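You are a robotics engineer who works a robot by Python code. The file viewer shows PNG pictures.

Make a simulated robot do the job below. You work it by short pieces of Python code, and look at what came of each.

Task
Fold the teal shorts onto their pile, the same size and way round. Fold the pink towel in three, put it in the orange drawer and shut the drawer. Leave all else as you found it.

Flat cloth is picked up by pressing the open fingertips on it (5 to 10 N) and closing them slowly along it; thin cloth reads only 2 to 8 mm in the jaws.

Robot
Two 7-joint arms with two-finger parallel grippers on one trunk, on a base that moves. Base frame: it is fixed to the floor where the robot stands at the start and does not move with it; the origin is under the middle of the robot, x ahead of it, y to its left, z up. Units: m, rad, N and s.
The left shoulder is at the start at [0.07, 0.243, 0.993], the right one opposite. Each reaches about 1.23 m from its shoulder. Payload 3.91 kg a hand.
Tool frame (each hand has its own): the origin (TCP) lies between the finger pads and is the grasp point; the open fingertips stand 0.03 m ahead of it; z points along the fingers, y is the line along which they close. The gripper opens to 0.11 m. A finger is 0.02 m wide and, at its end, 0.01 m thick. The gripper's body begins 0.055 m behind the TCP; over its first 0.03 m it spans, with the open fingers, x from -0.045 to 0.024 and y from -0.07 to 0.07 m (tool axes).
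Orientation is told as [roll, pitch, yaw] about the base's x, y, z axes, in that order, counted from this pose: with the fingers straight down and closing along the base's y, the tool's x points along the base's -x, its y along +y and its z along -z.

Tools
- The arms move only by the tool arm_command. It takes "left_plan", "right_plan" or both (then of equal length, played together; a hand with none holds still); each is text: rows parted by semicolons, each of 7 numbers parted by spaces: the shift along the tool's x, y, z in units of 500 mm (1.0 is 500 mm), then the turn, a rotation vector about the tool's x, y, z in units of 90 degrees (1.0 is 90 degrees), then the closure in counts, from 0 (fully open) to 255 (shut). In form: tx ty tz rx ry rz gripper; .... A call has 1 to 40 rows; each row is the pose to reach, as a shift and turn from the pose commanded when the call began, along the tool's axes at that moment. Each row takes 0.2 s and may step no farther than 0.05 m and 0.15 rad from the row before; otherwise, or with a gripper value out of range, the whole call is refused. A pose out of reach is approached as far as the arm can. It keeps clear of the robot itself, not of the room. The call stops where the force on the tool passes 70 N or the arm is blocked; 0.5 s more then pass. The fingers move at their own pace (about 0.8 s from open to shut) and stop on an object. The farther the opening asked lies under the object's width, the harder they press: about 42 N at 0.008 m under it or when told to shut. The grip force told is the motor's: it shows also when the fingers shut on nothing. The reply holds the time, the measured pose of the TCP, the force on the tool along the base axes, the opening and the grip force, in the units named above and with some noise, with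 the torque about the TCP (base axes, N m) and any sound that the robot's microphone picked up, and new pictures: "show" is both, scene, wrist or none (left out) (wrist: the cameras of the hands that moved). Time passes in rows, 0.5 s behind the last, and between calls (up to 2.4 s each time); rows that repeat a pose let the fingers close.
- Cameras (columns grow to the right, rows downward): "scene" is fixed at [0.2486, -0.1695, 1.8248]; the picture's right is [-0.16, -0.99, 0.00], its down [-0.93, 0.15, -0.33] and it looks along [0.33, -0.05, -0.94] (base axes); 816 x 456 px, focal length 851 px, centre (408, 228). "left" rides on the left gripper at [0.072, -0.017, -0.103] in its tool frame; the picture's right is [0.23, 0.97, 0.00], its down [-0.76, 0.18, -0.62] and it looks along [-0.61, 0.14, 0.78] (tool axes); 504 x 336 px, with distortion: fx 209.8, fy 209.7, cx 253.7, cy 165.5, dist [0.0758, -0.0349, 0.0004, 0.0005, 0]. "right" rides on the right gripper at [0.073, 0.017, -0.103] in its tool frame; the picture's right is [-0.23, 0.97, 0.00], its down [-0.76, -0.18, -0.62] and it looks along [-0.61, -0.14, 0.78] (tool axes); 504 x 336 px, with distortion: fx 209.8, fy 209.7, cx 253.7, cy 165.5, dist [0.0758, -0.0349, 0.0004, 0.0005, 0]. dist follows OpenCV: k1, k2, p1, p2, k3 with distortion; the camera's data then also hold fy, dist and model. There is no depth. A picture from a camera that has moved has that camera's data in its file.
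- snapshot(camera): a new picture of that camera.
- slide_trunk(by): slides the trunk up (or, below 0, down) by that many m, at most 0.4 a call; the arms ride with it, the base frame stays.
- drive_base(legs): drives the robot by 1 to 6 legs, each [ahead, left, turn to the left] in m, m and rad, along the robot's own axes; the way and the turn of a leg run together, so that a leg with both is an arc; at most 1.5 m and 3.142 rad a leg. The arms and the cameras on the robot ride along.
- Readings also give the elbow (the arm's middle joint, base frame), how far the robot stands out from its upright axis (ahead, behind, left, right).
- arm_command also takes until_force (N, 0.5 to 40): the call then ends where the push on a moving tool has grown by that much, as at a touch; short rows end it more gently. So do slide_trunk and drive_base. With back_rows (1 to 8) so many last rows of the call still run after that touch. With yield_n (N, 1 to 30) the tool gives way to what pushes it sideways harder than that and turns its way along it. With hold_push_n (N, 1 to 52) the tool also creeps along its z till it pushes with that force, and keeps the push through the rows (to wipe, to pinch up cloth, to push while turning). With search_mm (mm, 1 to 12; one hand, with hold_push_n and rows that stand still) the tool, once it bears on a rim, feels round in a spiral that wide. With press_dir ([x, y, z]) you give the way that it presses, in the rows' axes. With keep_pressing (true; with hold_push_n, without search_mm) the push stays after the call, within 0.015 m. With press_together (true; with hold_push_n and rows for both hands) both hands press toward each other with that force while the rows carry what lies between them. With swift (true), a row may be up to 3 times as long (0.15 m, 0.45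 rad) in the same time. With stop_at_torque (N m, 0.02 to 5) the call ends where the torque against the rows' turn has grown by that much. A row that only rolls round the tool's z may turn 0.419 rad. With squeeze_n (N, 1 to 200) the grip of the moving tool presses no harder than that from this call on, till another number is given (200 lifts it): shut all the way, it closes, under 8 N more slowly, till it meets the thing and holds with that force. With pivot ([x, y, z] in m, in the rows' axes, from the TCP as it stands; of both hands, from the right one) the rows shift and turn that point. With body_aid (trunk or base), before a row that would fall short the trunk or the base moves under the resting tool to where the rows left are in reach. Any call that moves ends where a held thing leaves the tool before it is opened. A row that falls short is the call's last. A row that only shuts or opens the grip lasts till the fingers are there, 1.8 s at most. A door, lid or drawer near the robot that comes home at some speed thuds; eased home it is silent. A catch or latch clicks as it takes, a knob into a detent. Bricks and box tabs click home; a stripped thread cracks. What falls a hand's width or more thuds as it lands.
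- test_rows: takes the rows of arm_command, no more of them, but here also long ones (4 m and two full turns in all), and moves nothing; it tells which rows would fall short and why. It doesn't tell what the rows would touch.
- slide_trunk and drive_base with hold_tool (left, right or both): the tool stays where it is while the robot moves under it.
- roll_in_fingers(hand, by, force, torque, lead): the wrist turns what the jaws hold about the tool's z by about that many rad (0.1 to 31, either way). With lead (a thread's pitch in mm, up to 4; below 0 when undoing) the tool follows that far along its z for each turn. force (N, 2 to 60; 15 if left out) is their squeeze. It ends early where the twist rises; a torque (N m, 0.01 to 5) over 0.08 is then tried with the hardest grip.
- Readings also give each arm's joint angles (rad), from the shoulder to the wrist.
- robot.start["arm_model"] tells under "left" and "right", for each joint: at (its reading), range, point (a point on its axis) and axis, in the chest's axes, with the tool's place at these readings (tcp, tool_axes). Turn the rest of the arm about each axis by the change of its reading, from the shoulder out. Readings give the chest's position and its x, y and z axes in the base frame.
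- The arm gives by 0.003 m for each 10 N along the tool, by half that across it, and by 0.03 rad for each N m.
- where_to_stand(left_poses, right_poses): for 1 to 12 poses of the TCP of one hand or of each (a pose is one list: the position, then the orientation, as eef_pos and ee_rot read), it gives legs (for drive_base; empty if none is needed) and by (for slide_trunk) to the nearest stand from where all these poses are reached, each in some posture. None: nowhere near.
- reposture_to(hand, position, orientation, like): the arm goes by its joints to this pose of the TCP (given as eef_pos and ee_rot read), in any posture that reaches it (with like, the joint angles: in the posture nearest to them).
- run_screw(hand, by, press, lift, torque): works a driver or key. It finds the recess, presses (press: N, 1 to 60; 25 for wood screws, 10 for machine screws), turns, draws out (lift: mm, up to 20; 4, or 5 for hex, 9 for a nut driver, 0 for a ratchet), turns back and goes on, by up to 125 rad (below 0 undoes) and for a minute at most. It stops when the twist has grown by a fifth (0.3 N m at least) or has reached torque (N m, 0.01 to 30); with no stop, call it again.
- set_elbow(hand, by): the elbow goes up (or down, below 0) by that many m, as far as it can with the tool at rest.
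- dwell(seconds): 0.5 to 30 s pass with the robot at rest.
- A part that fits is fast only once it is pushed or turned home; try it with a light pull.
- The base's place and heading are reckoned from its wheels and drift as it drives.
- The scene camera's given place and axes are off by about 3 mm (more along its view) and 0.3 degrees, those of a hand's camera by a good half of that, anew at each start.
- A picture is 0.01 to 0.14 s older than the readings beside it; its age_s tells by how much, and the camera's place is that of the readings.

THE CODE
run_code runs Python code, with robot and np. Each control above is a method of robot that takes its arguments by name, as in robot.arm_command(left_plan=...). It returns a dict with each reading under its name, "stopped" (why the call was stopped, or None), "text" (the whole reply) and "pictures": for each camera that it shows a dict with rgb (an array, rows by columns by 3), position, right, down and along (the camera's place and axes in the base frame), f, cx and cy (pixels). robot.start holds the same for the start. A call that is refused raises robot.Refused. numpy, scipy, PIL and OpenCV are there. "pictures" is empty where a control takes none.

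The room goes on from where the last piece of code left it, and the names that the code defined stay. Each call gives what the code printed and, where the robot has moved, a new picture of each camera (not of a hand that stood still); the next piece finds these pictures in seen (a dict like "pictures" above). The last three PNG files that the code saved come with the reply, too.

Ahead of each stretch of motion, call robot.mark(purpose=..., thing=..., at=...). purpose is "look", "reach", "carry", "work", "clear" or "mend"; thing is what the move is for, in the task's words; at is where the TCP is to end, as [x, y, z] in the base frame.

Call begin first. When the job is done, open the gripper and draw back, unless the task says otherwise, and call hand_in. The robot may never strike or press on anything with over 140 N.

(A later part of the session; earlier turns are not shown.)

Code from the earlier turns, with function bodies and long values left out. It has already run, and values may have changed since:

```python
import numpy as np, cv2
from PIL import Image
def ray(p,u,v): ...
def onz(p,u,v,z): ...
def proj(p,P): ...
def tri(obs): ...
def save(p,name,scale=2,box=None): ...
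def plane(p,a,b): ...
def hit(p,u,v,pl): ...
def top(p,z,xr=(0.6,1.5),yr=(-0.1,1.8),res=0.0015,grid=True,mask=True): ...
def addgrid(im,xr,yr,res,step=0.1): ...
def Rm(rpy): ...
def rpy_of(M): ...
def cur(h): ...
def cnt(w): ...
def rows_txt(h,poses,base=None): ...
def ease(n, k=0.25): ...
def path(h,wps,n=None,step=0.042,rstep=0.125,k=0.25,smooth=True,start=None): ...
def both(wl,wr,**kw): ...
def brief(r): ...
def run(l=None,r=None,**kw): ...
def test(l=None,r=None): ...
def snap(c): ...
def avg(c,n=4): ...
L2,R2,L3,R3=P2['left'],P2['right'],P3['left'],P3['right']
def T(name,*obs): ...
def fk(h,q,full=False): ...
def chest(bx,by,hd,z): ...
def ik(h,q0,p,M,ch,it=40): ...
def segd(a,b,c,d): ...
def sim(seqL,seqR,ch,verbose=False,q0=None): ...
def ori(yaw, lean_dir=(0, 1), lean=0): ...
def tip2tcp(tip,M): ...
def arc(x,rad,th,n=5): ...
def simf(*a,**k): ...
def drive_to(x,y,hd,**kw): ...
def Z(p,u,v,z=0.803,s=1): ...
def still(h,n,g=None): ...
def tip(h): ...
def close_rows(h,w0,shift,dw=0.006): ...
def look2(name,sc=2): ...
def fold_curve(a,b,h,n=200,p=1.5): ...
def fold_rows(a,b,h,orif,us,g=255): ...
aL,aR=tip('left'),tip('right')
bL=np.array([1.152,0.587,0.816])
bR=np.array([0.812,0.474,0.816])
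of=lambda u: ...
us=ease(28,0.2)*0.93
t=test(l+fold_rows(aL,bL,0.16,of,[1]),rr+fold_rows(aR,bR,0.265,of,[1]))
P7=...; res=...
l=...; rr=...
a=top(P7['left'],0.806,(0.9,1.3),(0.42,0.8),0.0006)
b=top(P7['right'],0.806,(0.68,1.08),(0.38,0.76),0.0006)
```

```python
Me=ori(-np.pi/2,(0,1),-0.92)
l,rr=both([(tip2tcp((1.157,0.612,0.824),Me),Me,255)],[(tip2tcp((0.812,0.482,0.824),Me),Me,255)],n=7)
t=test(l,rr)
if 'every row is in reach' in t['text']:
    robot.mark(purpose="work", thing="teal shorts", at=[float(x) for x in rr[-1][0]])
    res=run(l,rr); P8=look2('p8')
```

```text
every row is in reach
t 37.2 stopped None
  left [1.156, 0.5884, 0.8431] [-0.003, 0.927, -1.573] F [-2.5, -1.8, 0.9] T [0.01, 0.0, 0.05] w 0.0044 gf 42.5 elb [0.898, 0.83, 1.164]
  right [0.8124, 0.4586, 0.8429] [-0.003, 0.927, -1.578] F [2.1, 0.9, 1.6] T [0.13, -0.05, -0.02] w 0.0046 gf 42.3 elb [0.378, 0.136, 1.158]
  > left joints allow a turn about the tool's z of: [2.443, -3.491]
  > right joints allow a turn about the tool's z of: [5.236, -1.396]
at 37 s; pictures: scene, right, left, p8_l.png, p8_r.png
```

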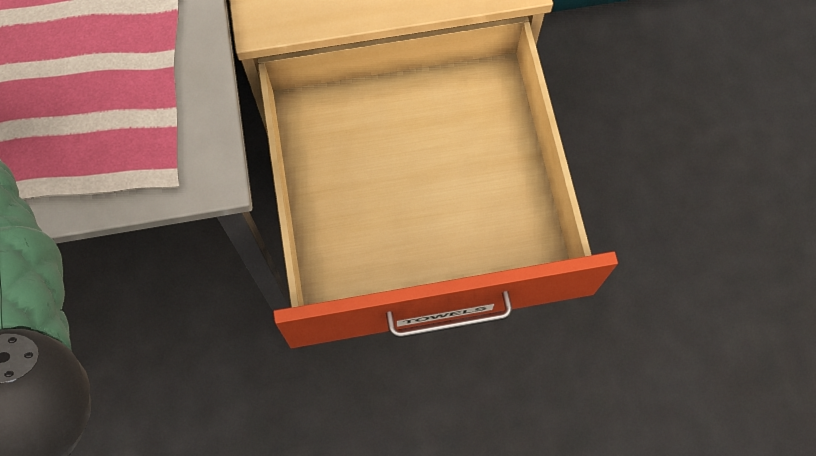

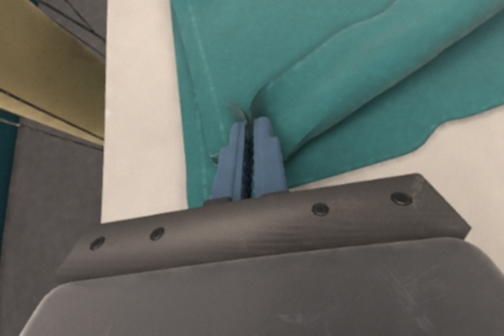

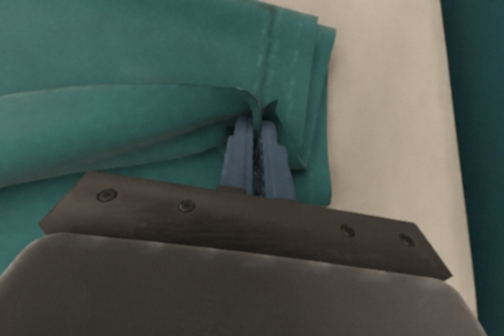

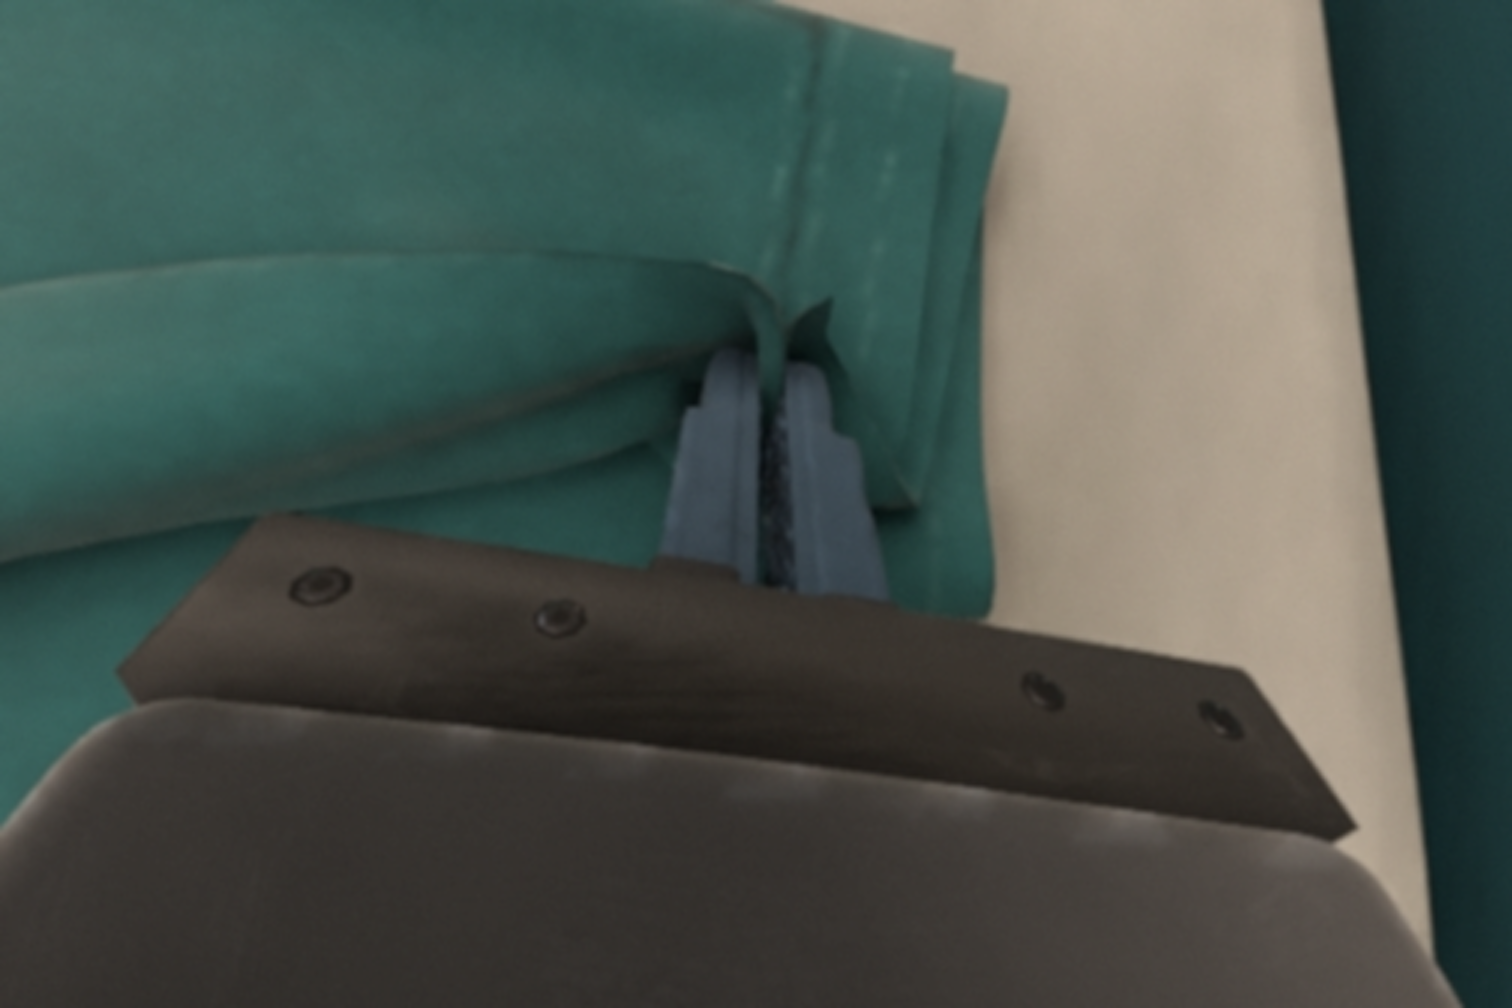

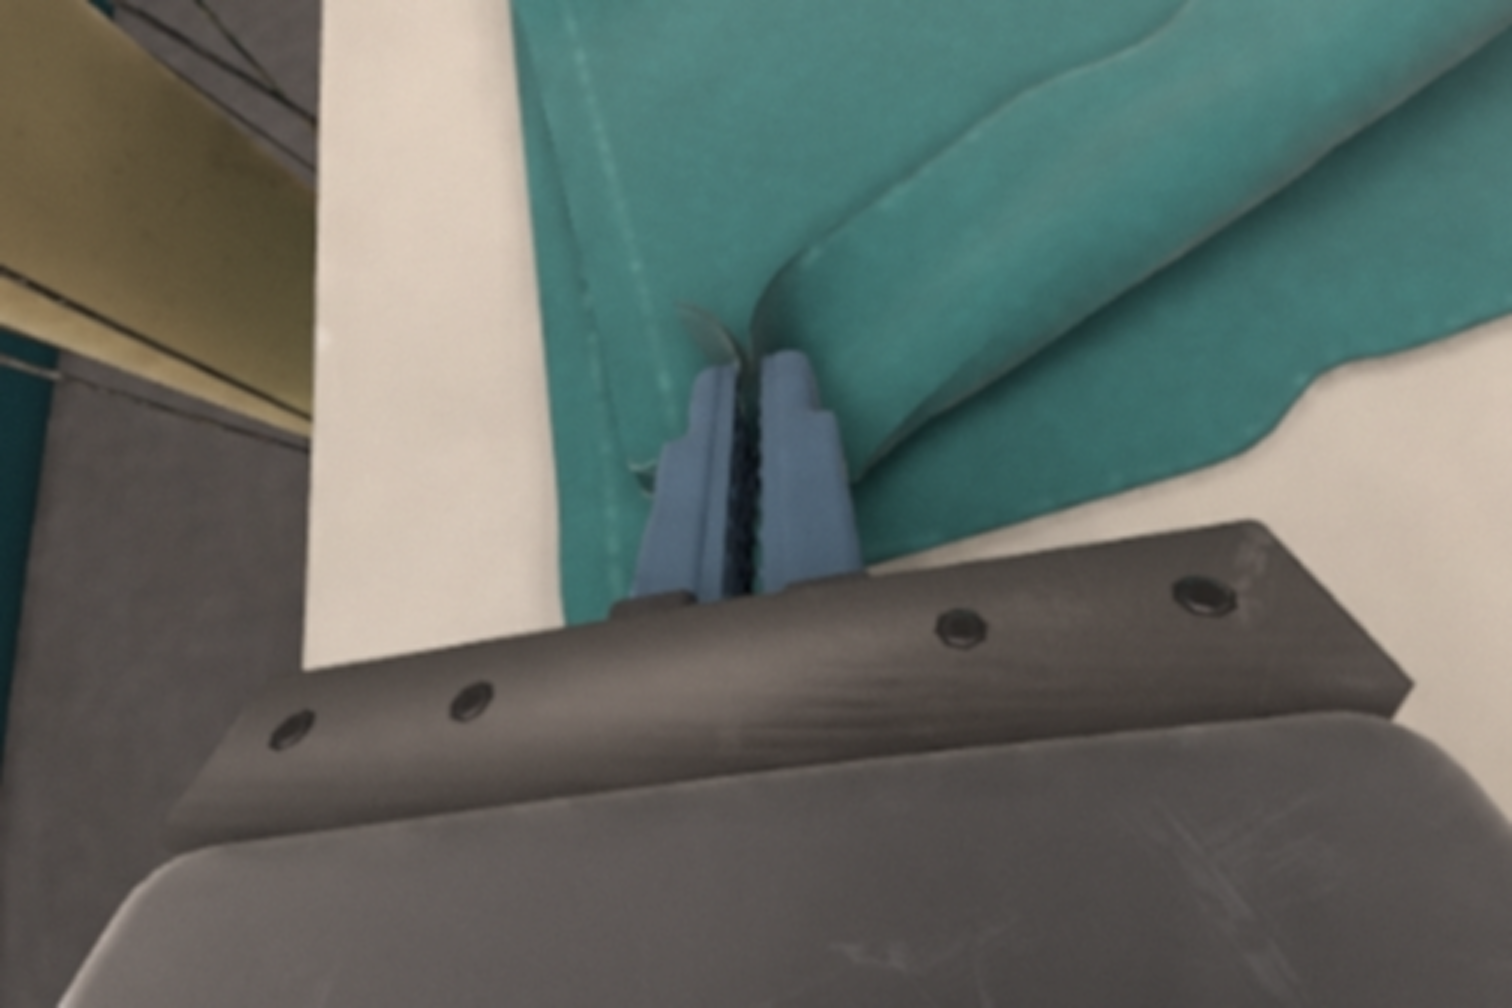

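```python
def open_rows(h,w1,shift,n=4):
    p,M=cur(h); return [(p+np.array(shift)*(i+1)/n,M,cnt(0.006+(w1-0.006)*(i+1)/n)) for i in range(n)]
l=open_rows('left',0.06,(0.024,0,0.002)); rr=open_rows('right',0.06,(-0.026,0,0.002))
M2=ori(-np.pi/2,(0,1),-0.7); M3=ori(-np.pi/2,(0,1),-0.35)
l+=path('left',[(tip2tcp((1.178,0.572,0.86),M2),M2,None),(tip2tcp((1.14,0.56,0.97),M3),M3,None)],n=8,start=l[-1])
rr+=path('right',[(tip2tcp((0.786,0.44,0.86),M2),M2,None),(tip2tcp((0.81,0.44,0.97),M3),M3,None)],n=8,start=rr[-1])
t=test(l,rr)
if 'every row is in reach' in t['text']:
    robot.mark(purpose="clear", thing="teal shorts", at=[float(x) for x in rr[-1][0]])
    res=run(l,rr); P9=look2('p9')
```

```text
left hand would fall short: row 4, 5 (row 4: the arm is stretched; short by 0.007 m and 0.0 rad; another posture of the arm reaches the last pose; with body_aid the robot looks for a place from which the rows are in reach)
at 37 s; pictures: scene
```

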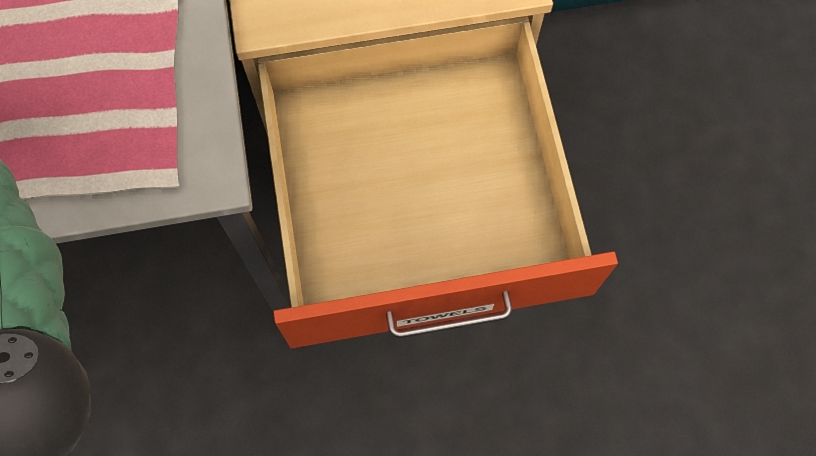

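```python
t0=tip('left'); l=[]
for i in range(4):
    f=(i+1)/4; M=ori(-np.pi/2,(0,1),-0.92+0.15*f)
    l.append((tip2tcp(t0+np.array([0.02,0,0.002])*f,M),M,cnt(0.006+0.054*f)))
rr=open_rows('right',0.06,(-0.026,0,0.002))
M2=ori(-np.pi/2,(0,1),-0.55); M3=ori(-np.pi/2,(0,1),-0.3)
l+=path('left',[(tip2tcp((1.172,0.572,0.86),M2),M2,None),(tip2tcp((1.13,0.56,0.97),M3),M3,None)],n=8,start=l[-1])
rr+=path('right',[(tip2tcp((0.786,0.44,0.86),M2),M2,None),(tip2tcp((0.82,0.44,0.97),M3),M3,None)],n=8,start=rr[-1])
t=test(l,rr)
if 'every row is in reach' in t['text']:
    robot.mark(purpose="clear", thing="teal shorts", at=[float(x) for x in rr[-1][0]])
    res=run(l,rr); P9=look2('p9')
```

```text
every row is in reach
t 41.0 stopped None
  left [1.1309, 0.5536, 0.9983] [0.0, 0.298, -1.571] F [0.2, -0.1, -0.2] T [0.02, 0.03, -0.01] w 0.0598 gf 0.0 elb [0.984, 0.983, 1.249]
  right [0.8194, 0.4328, 0.9978] [-0.003, 0.298, -1.571] F [0.4, -0.5, -0.3] T [0.08, 0.04, 0.02] w 0.0598 gf 0.1 elb [0.395, 0.113, 1.254]
  > left joints allow a turn about the tool's z of: [2.793, -3.316]
  > right joints allow a turn about the tool's z of: [3.84, -1.92]
at 41 s; pictures: scene, right, left, p9_l.png, p9_r.png
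```

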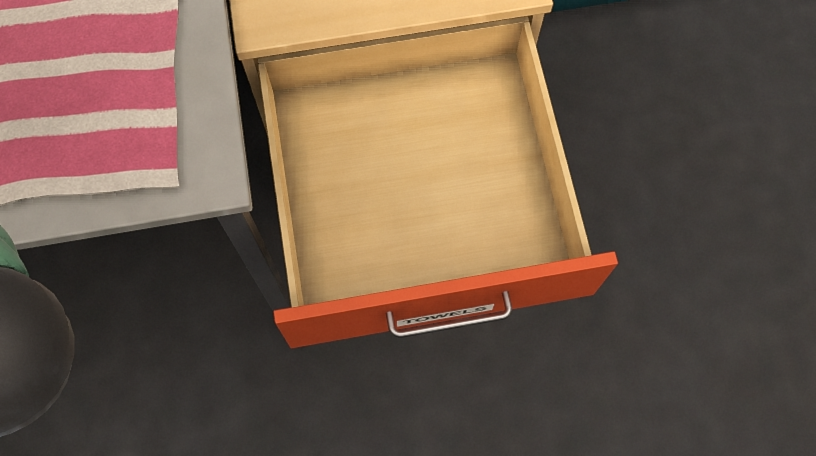

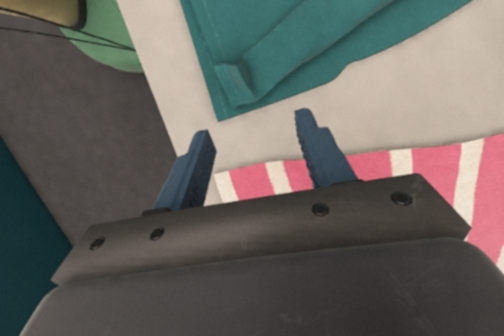

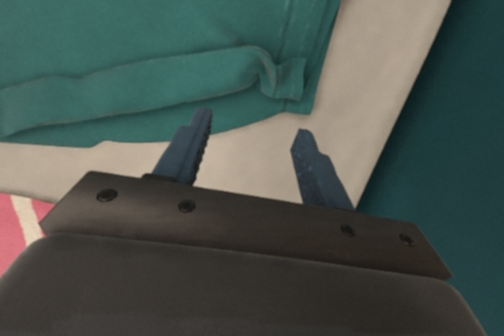

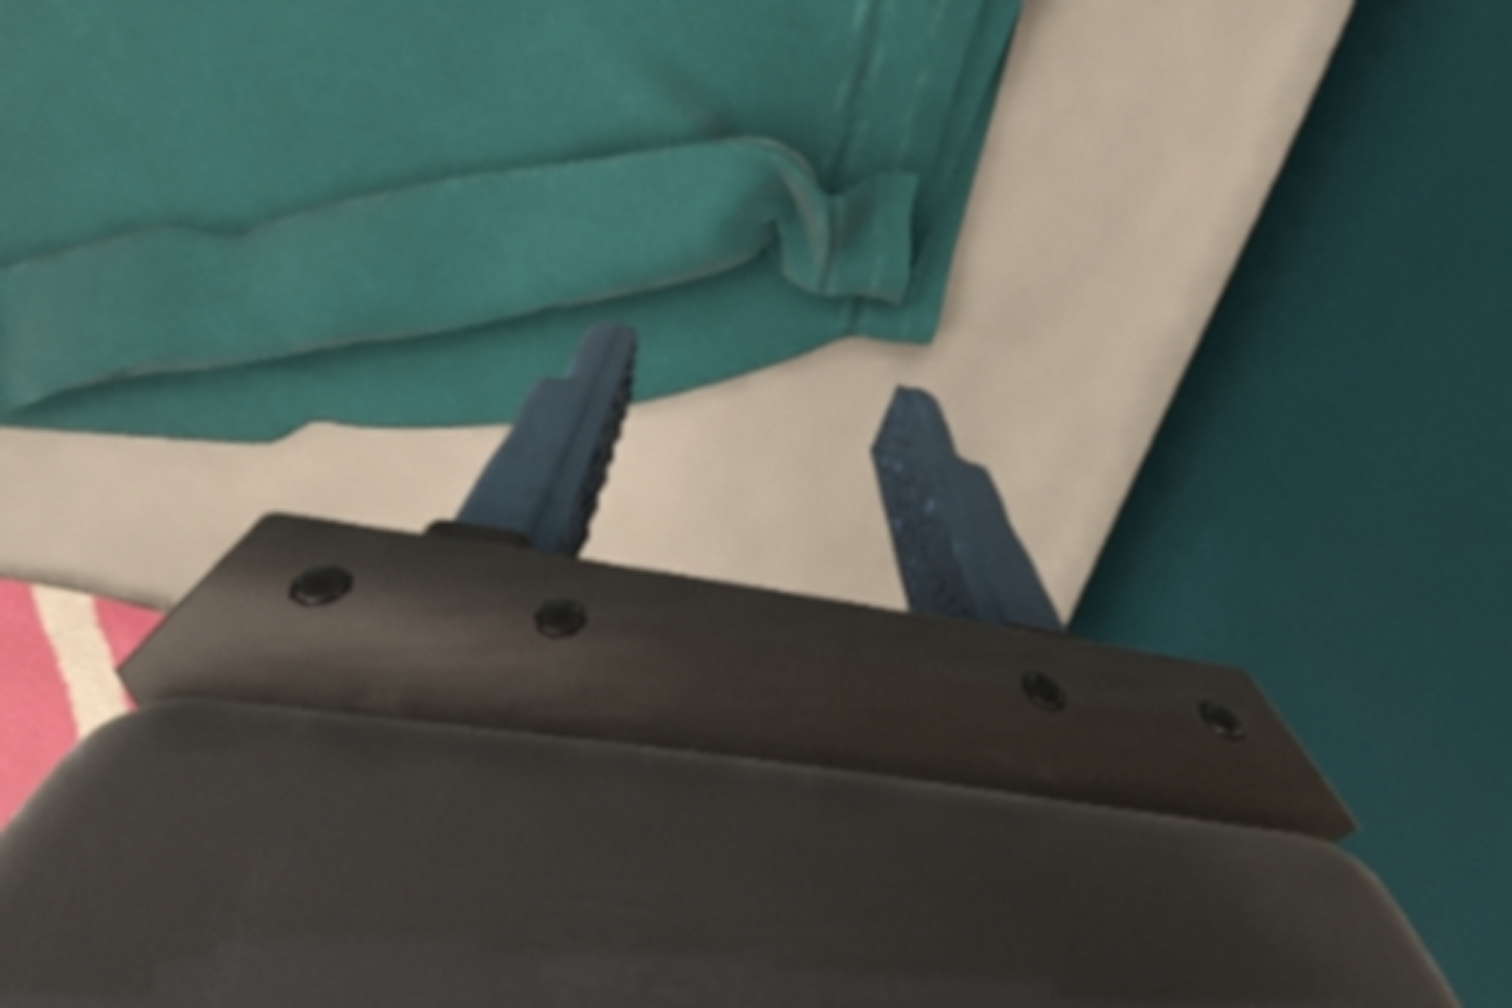

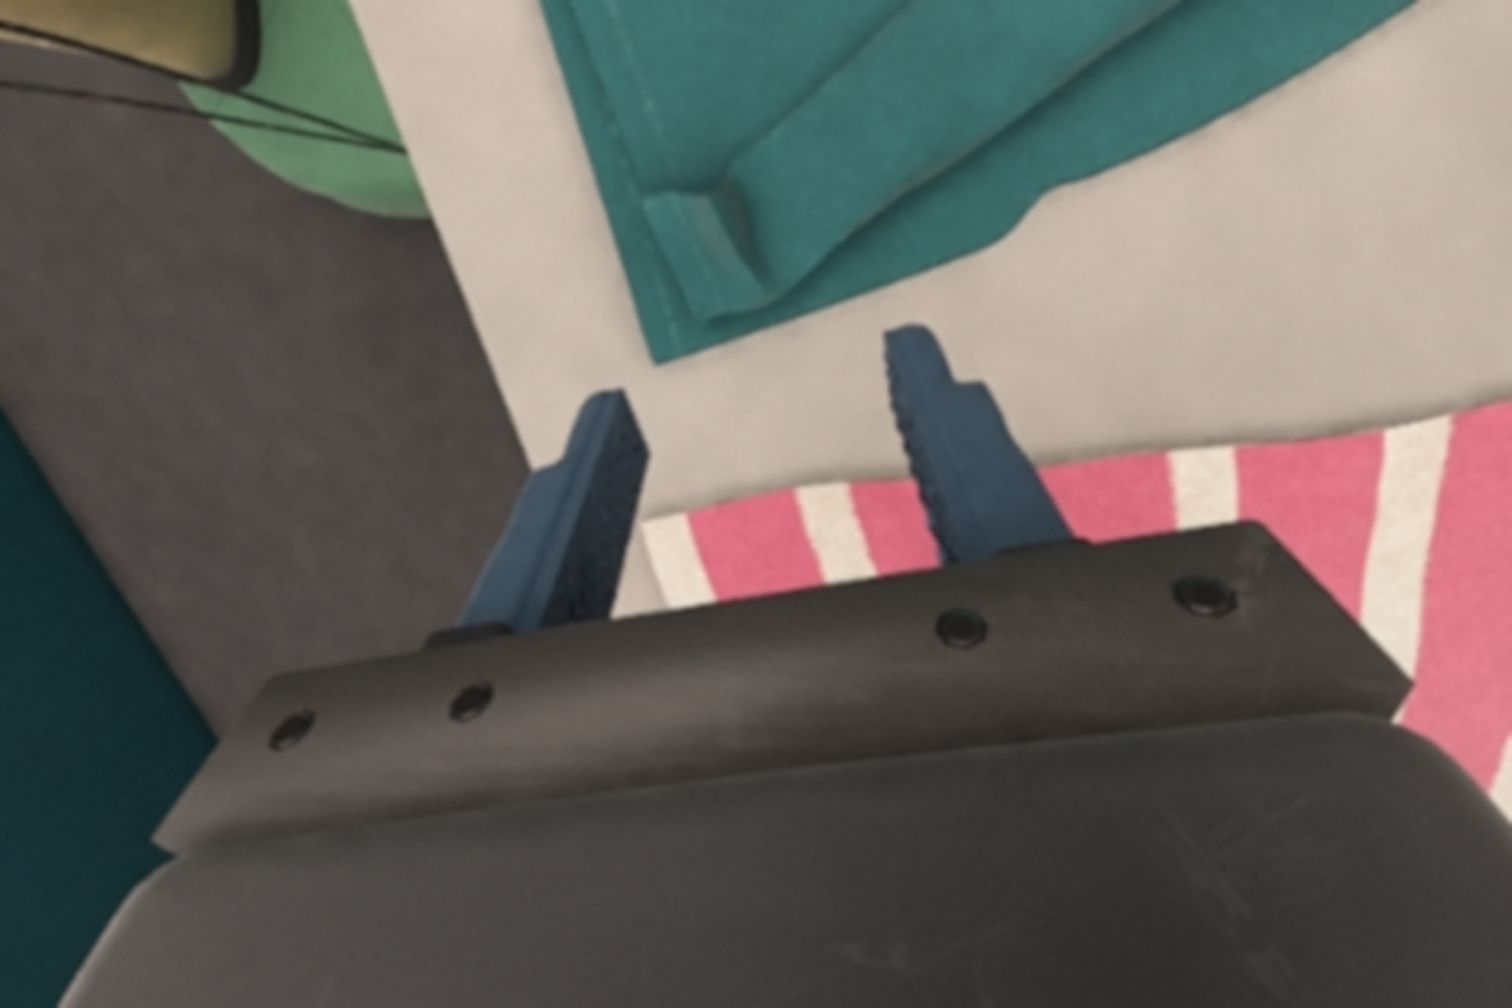

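```python
a=top(P9['left'],0.815,(0.68,1.3),(0.36,0.8),0.0007); b=top(P9['right'],0.815,(0.68,1.3),(0.36,0.8),0.0007)
Image.fromarray(np.hstack([a,b])).save('t9.png')
print('edge L',[Z(P9['left'],u,v,0.82,3)[:2].round(3).tolist() for u,v in [(918,175),(832,193),(760,137),(500,170),(243,237),(170,226),(0,268)]])
print('fold L',[Z(P9['left'],u,v,0.815,3)[:2].round(3).tolist() for u,v in [(903,302),(810,292),(720,277),(500,322),(243,362),(20,410)]])
print('lower L',[Z(P9['left'],u,v,0.803,3)[:2].round(3).tolist() for u,v in [(932,345),(850,337),(640,402),(450,427),(312,422),(270,442)]])
print('edge R',[Z(P9['right'],u,v,0.82,3)[:2].round(3).tolist() for u,v in [(645,195),(720,188),(800,110),(910,0)]])
print('fold R',[Z(P9['right'],u,v,0.815,3)[:2].round(3).tolist() for u,v in [(703,322),(780,297),(900,195),(1175,0)]])
print('lower R',[Z(P9['right'],u,v,0.803,3)[:2].round(3).tolist() for u,v in [(655,364),(1000,240),(1050,188),(1412,0)]])
T('notch',(P9['left'],312,422),(P9['right'],1047,190))
```

```text
edge L [[1.193, 0.636], [1.159, 0.622], [1.124, 0.635], [1.024, 0.599], [0.928, 0.55], [0.901, 0.548], [0.835, 0.518]]
fold L [[1.204, 0.586], [1.16, 0.581], [1.119, 0.579], [1.026, 0.538], [0.921, 0.496], [0.829, 0.455]]
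lower L [[1.228, 0.569], [1.187, 0.565], [1.091, 0.512], [1.003, 0.48], [0.941, 0.47], [0.923, 0.456]]
edge R [[0.771, 0.506], [0.803, 0.501], [0.841, 0.521], [0.887, 0.545]]
fold R [[0.781, 0.45], [0.818, 0.453], [0.876, 0.482], [0.982, 0.523]]
lower R [[0.75, 0.434], [0.918, 0.454], [0.94, 0.47], [1.073, 0.505]]
notch [0.9396 0.4691 0.8003] [[-0.1, -0.4], [0.2, 0.4]]
at 41 s; pictures: t9.png
```

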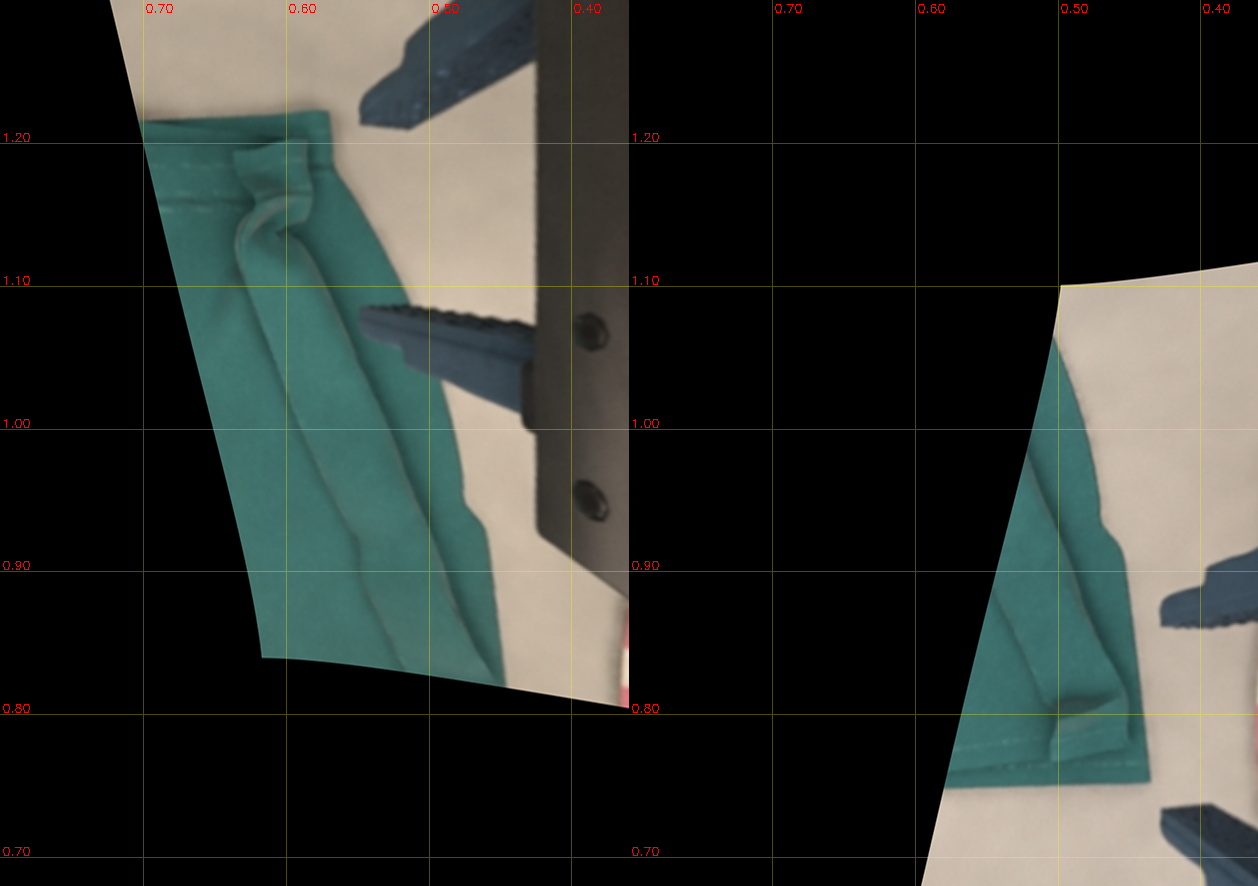

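```python
ML=ori(-np.pi/2+0.21); MR=ori(-np.pi/2+0.33)
l,rr=both([(tip2tcp((1.105,0.655,0.88),ML),ML,0),(tip2tcp((1.103,0.664,0.810),ML),ML,0)],
          [(tip2tcp((0.845,0.555,0.88),MR),MR,0),(tip2tcp((0.848,0.565,0.810),MR),MR,0)],n=9)
t=test(l,rr)
if 'every row is in reach' in t['text']:
    robot.mark(purpose="mend", thing="teal shorts", at=[float(x) for x in rr[-1][0]])
    res=run(l,rr); print(tip('left'),tip('right')); P10=look2('p10')
```

```text
every row is in reach
t 44.0 stopped None
  left [1.1027, 0.6624, 0.8392] [-0.002, -0.003, -1.361] F [0.1, 0.3, 0.1] T [-0.03, 0.01, 0.0] w 0.1097 gf 0.1 elb [0.967, 1.139, 1.149]
  right [0.8483, 0.5635, 0.8405] [-0.002, 0.002, -1.237] F [0.1, -0.3, -0.1] T [0.03, 0.02, 0.01] w 0.1097 gf 0.1 elb [0.545, 0.185, 1.171]
  > left joints allow a turn about the tool's z of: [2.967, -3.84]
  > right joints allow a turn about the tool's z of: [4.538, -2.269]
[1.1027 0.6623 0.8092] [0.8482 0.5635 0.8105]
at 44 s; pictures: scene, right, left, p10_l.png, p10_r.png
```

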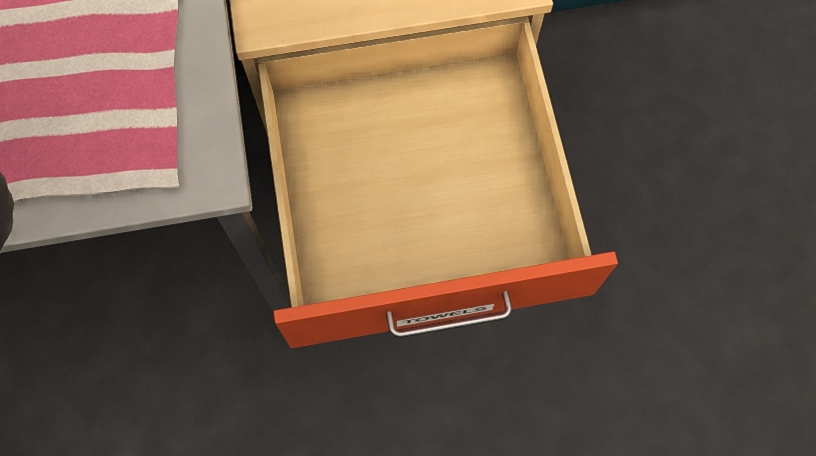

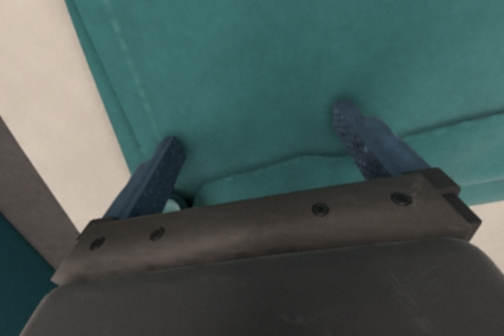

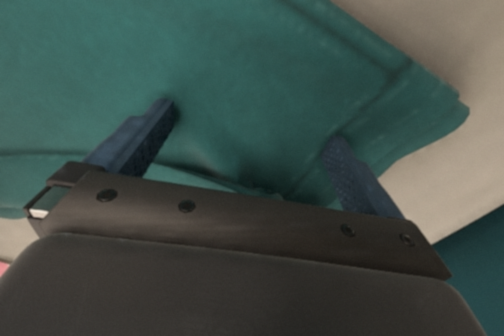

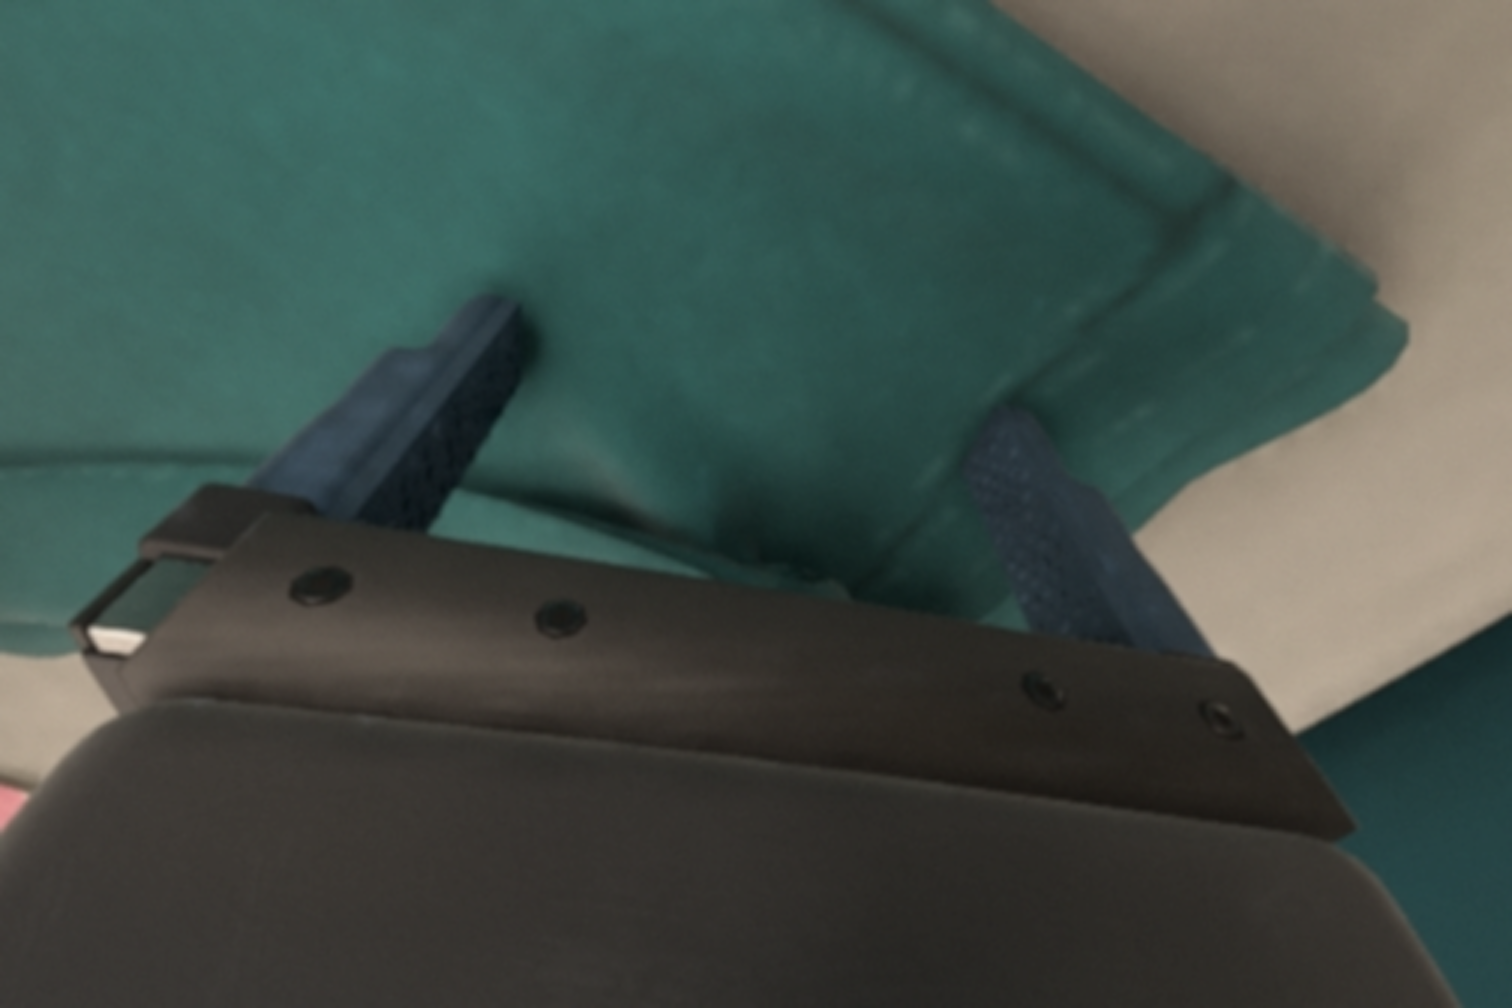

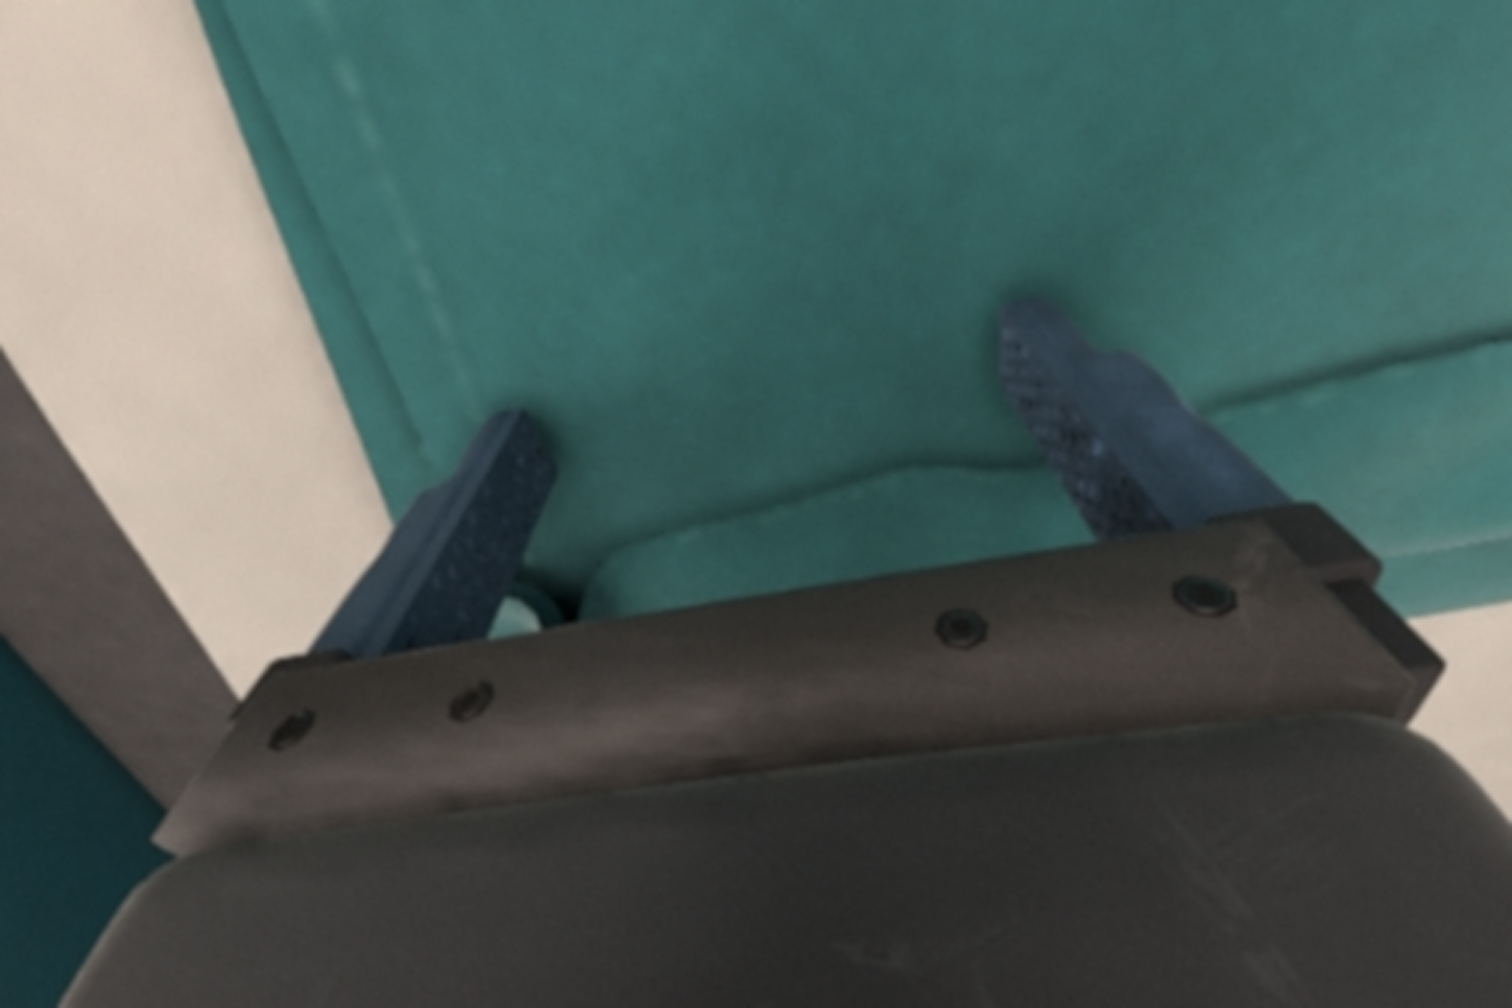

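```python
l,rr=both([(tip2tcp((1.106,0.650,0.8078),ML),ML,0),(tip2tcp((1.124,0.570,0.8078),ML),ML,0)],
          [(tip2tcp((0.849,0.552,0.8075),MR),MR,0),(tip2tcp((0.850,0.465,0.8075),MR),MR,0)],n=8,k=0)
robot.mark(purpose="mend", thing="teal shorts", at=[float(x) for x in rr[-1][0]])
res=run(l,rr); print(tip('left'),tip('right')); P11=look2('p11')
```

```text
t 46.0 stopped None
  left [1.1245, 0.5699, 0.838] [-0.002, 0.002, -1.36] F [-0.3, 0.4, 1.2] T [0.03, 0.01, 0.03] w 0.1097 gf 0.0 elb [0.964, 1.04, 1.147]
  right [0.8495, 0.465, 0.8373] [0.007, 0.0, -1.246] F [0.1, -0.2, 0.2] T [0.06, 0.0, 0.0] w 0.1097 gf 0.0 elb [0.489, 0.152, 1.198]
  > left joints allow a turn about the tool's z of: [2.967, -3.142]
  > right joints allow a turn about the tool's z of: [4.712, -1.92]
[1.1244 0.5699 0.808 ] [0.8497 0.4651 0.8073]
at 46 s; pictures: scene, right, left, p11_l.png, p11_r.png
```

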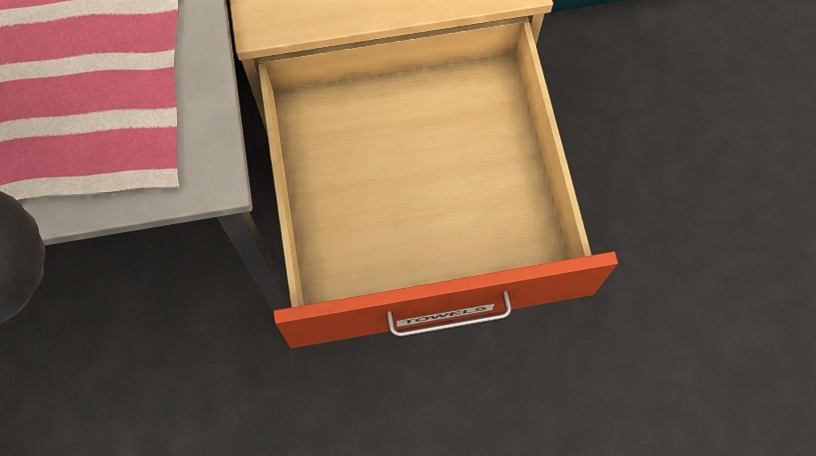

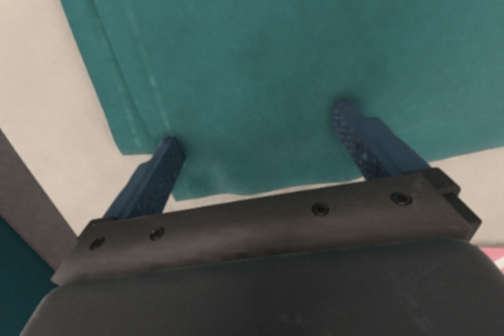

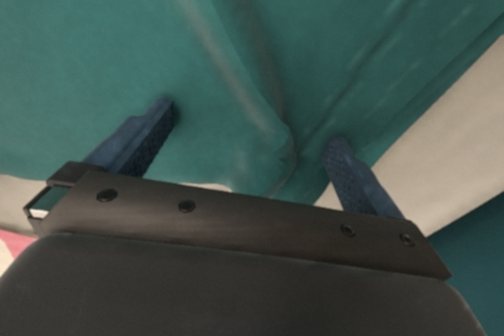

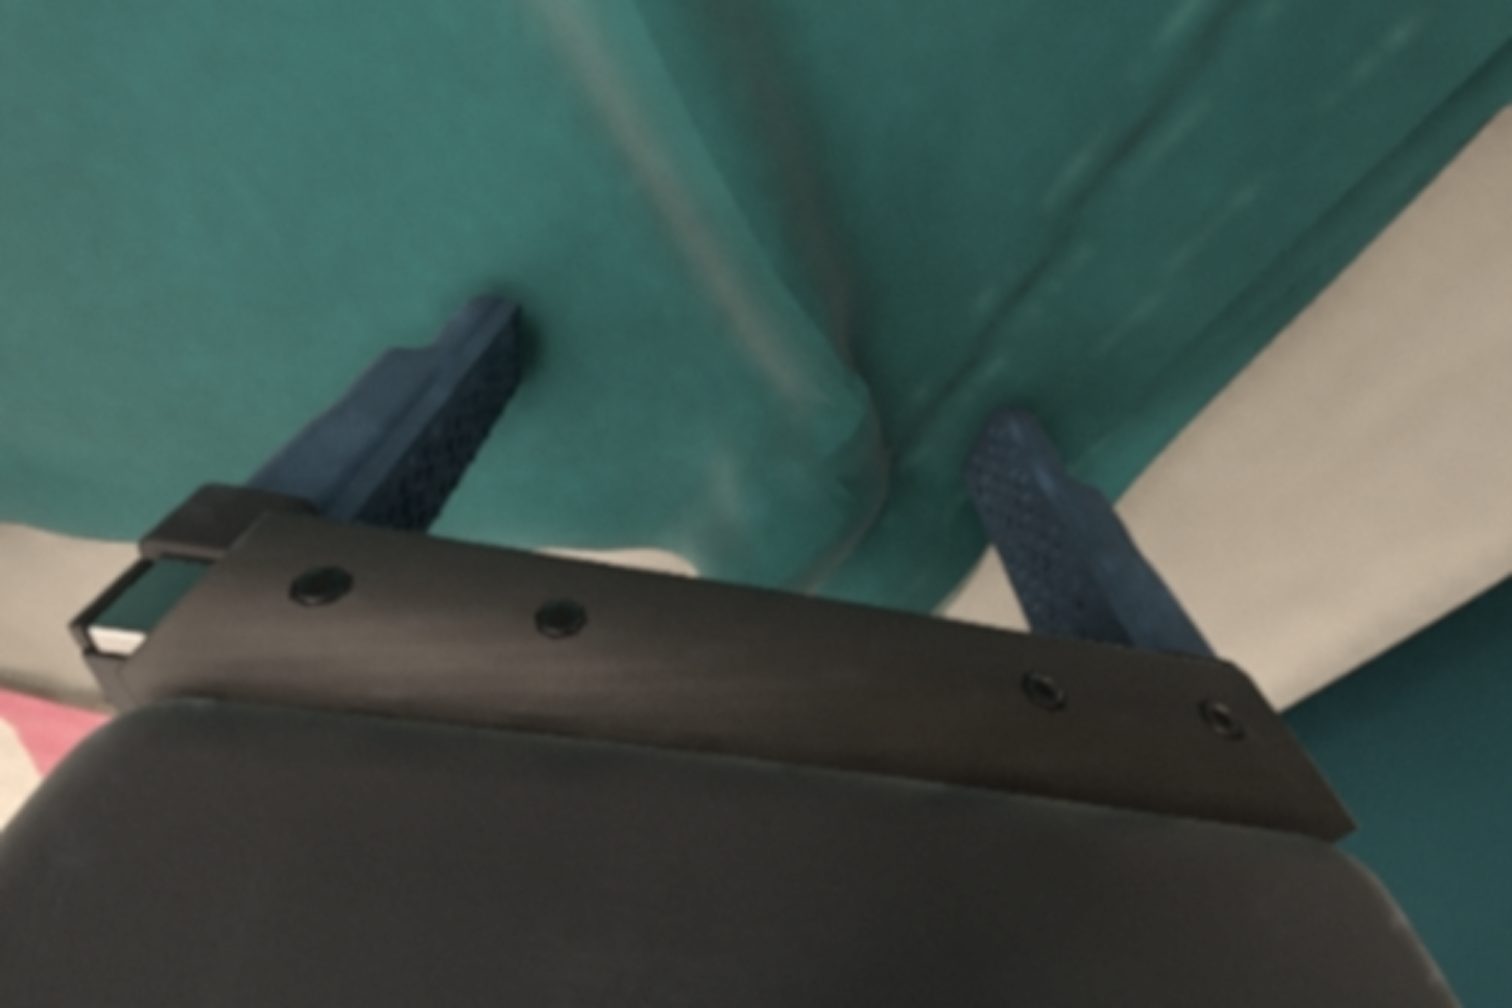

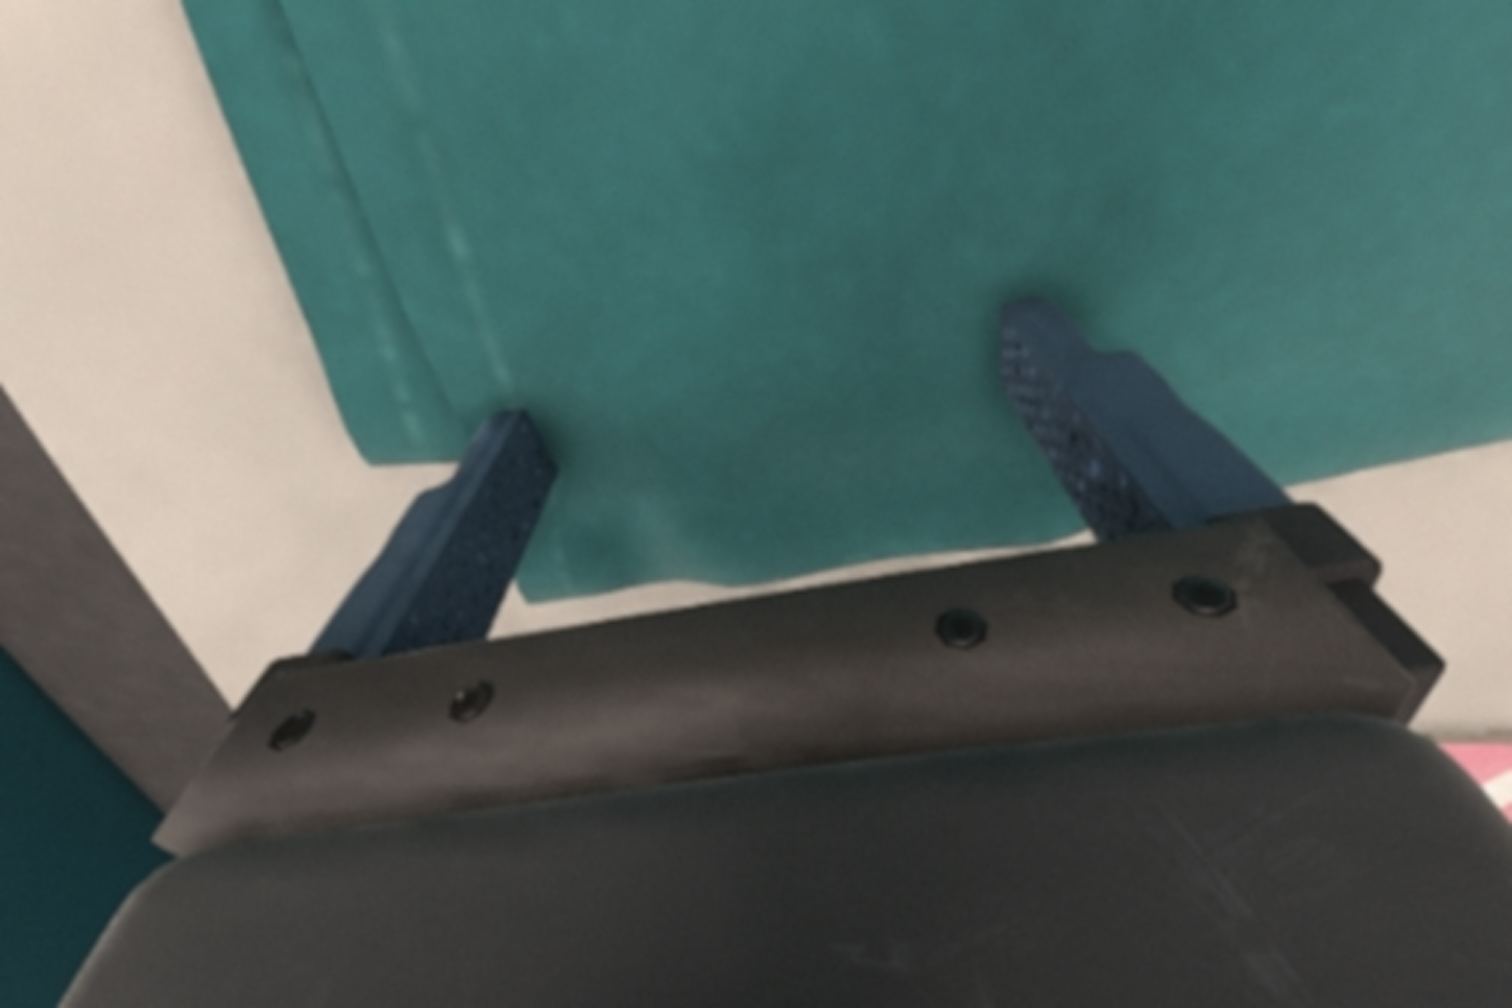

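```python
a=top(P11['left'],0.807,(0.95,1.3),(0.45,0.75),0.0005); b=top(P11['right'],0.807,(0.70,1.05),(0.35,0.65),0.0005)
Image.fromarray(np.hstack([a,b[:a.shape[0]]])).save('t11.png')
a=top(P10['left'],0.812,(0.95,1.3),(0.55,0.85),0.0005); b=top(P10['right'],0.807,(0.70,1.05),(0.45,0.75),0.0005)
Image.fromarray(np.hstack([a,b[:a.shape[0]]])).save('t10.png')
```

```text
at 46 s; pictures: t11.png, t10.png
```

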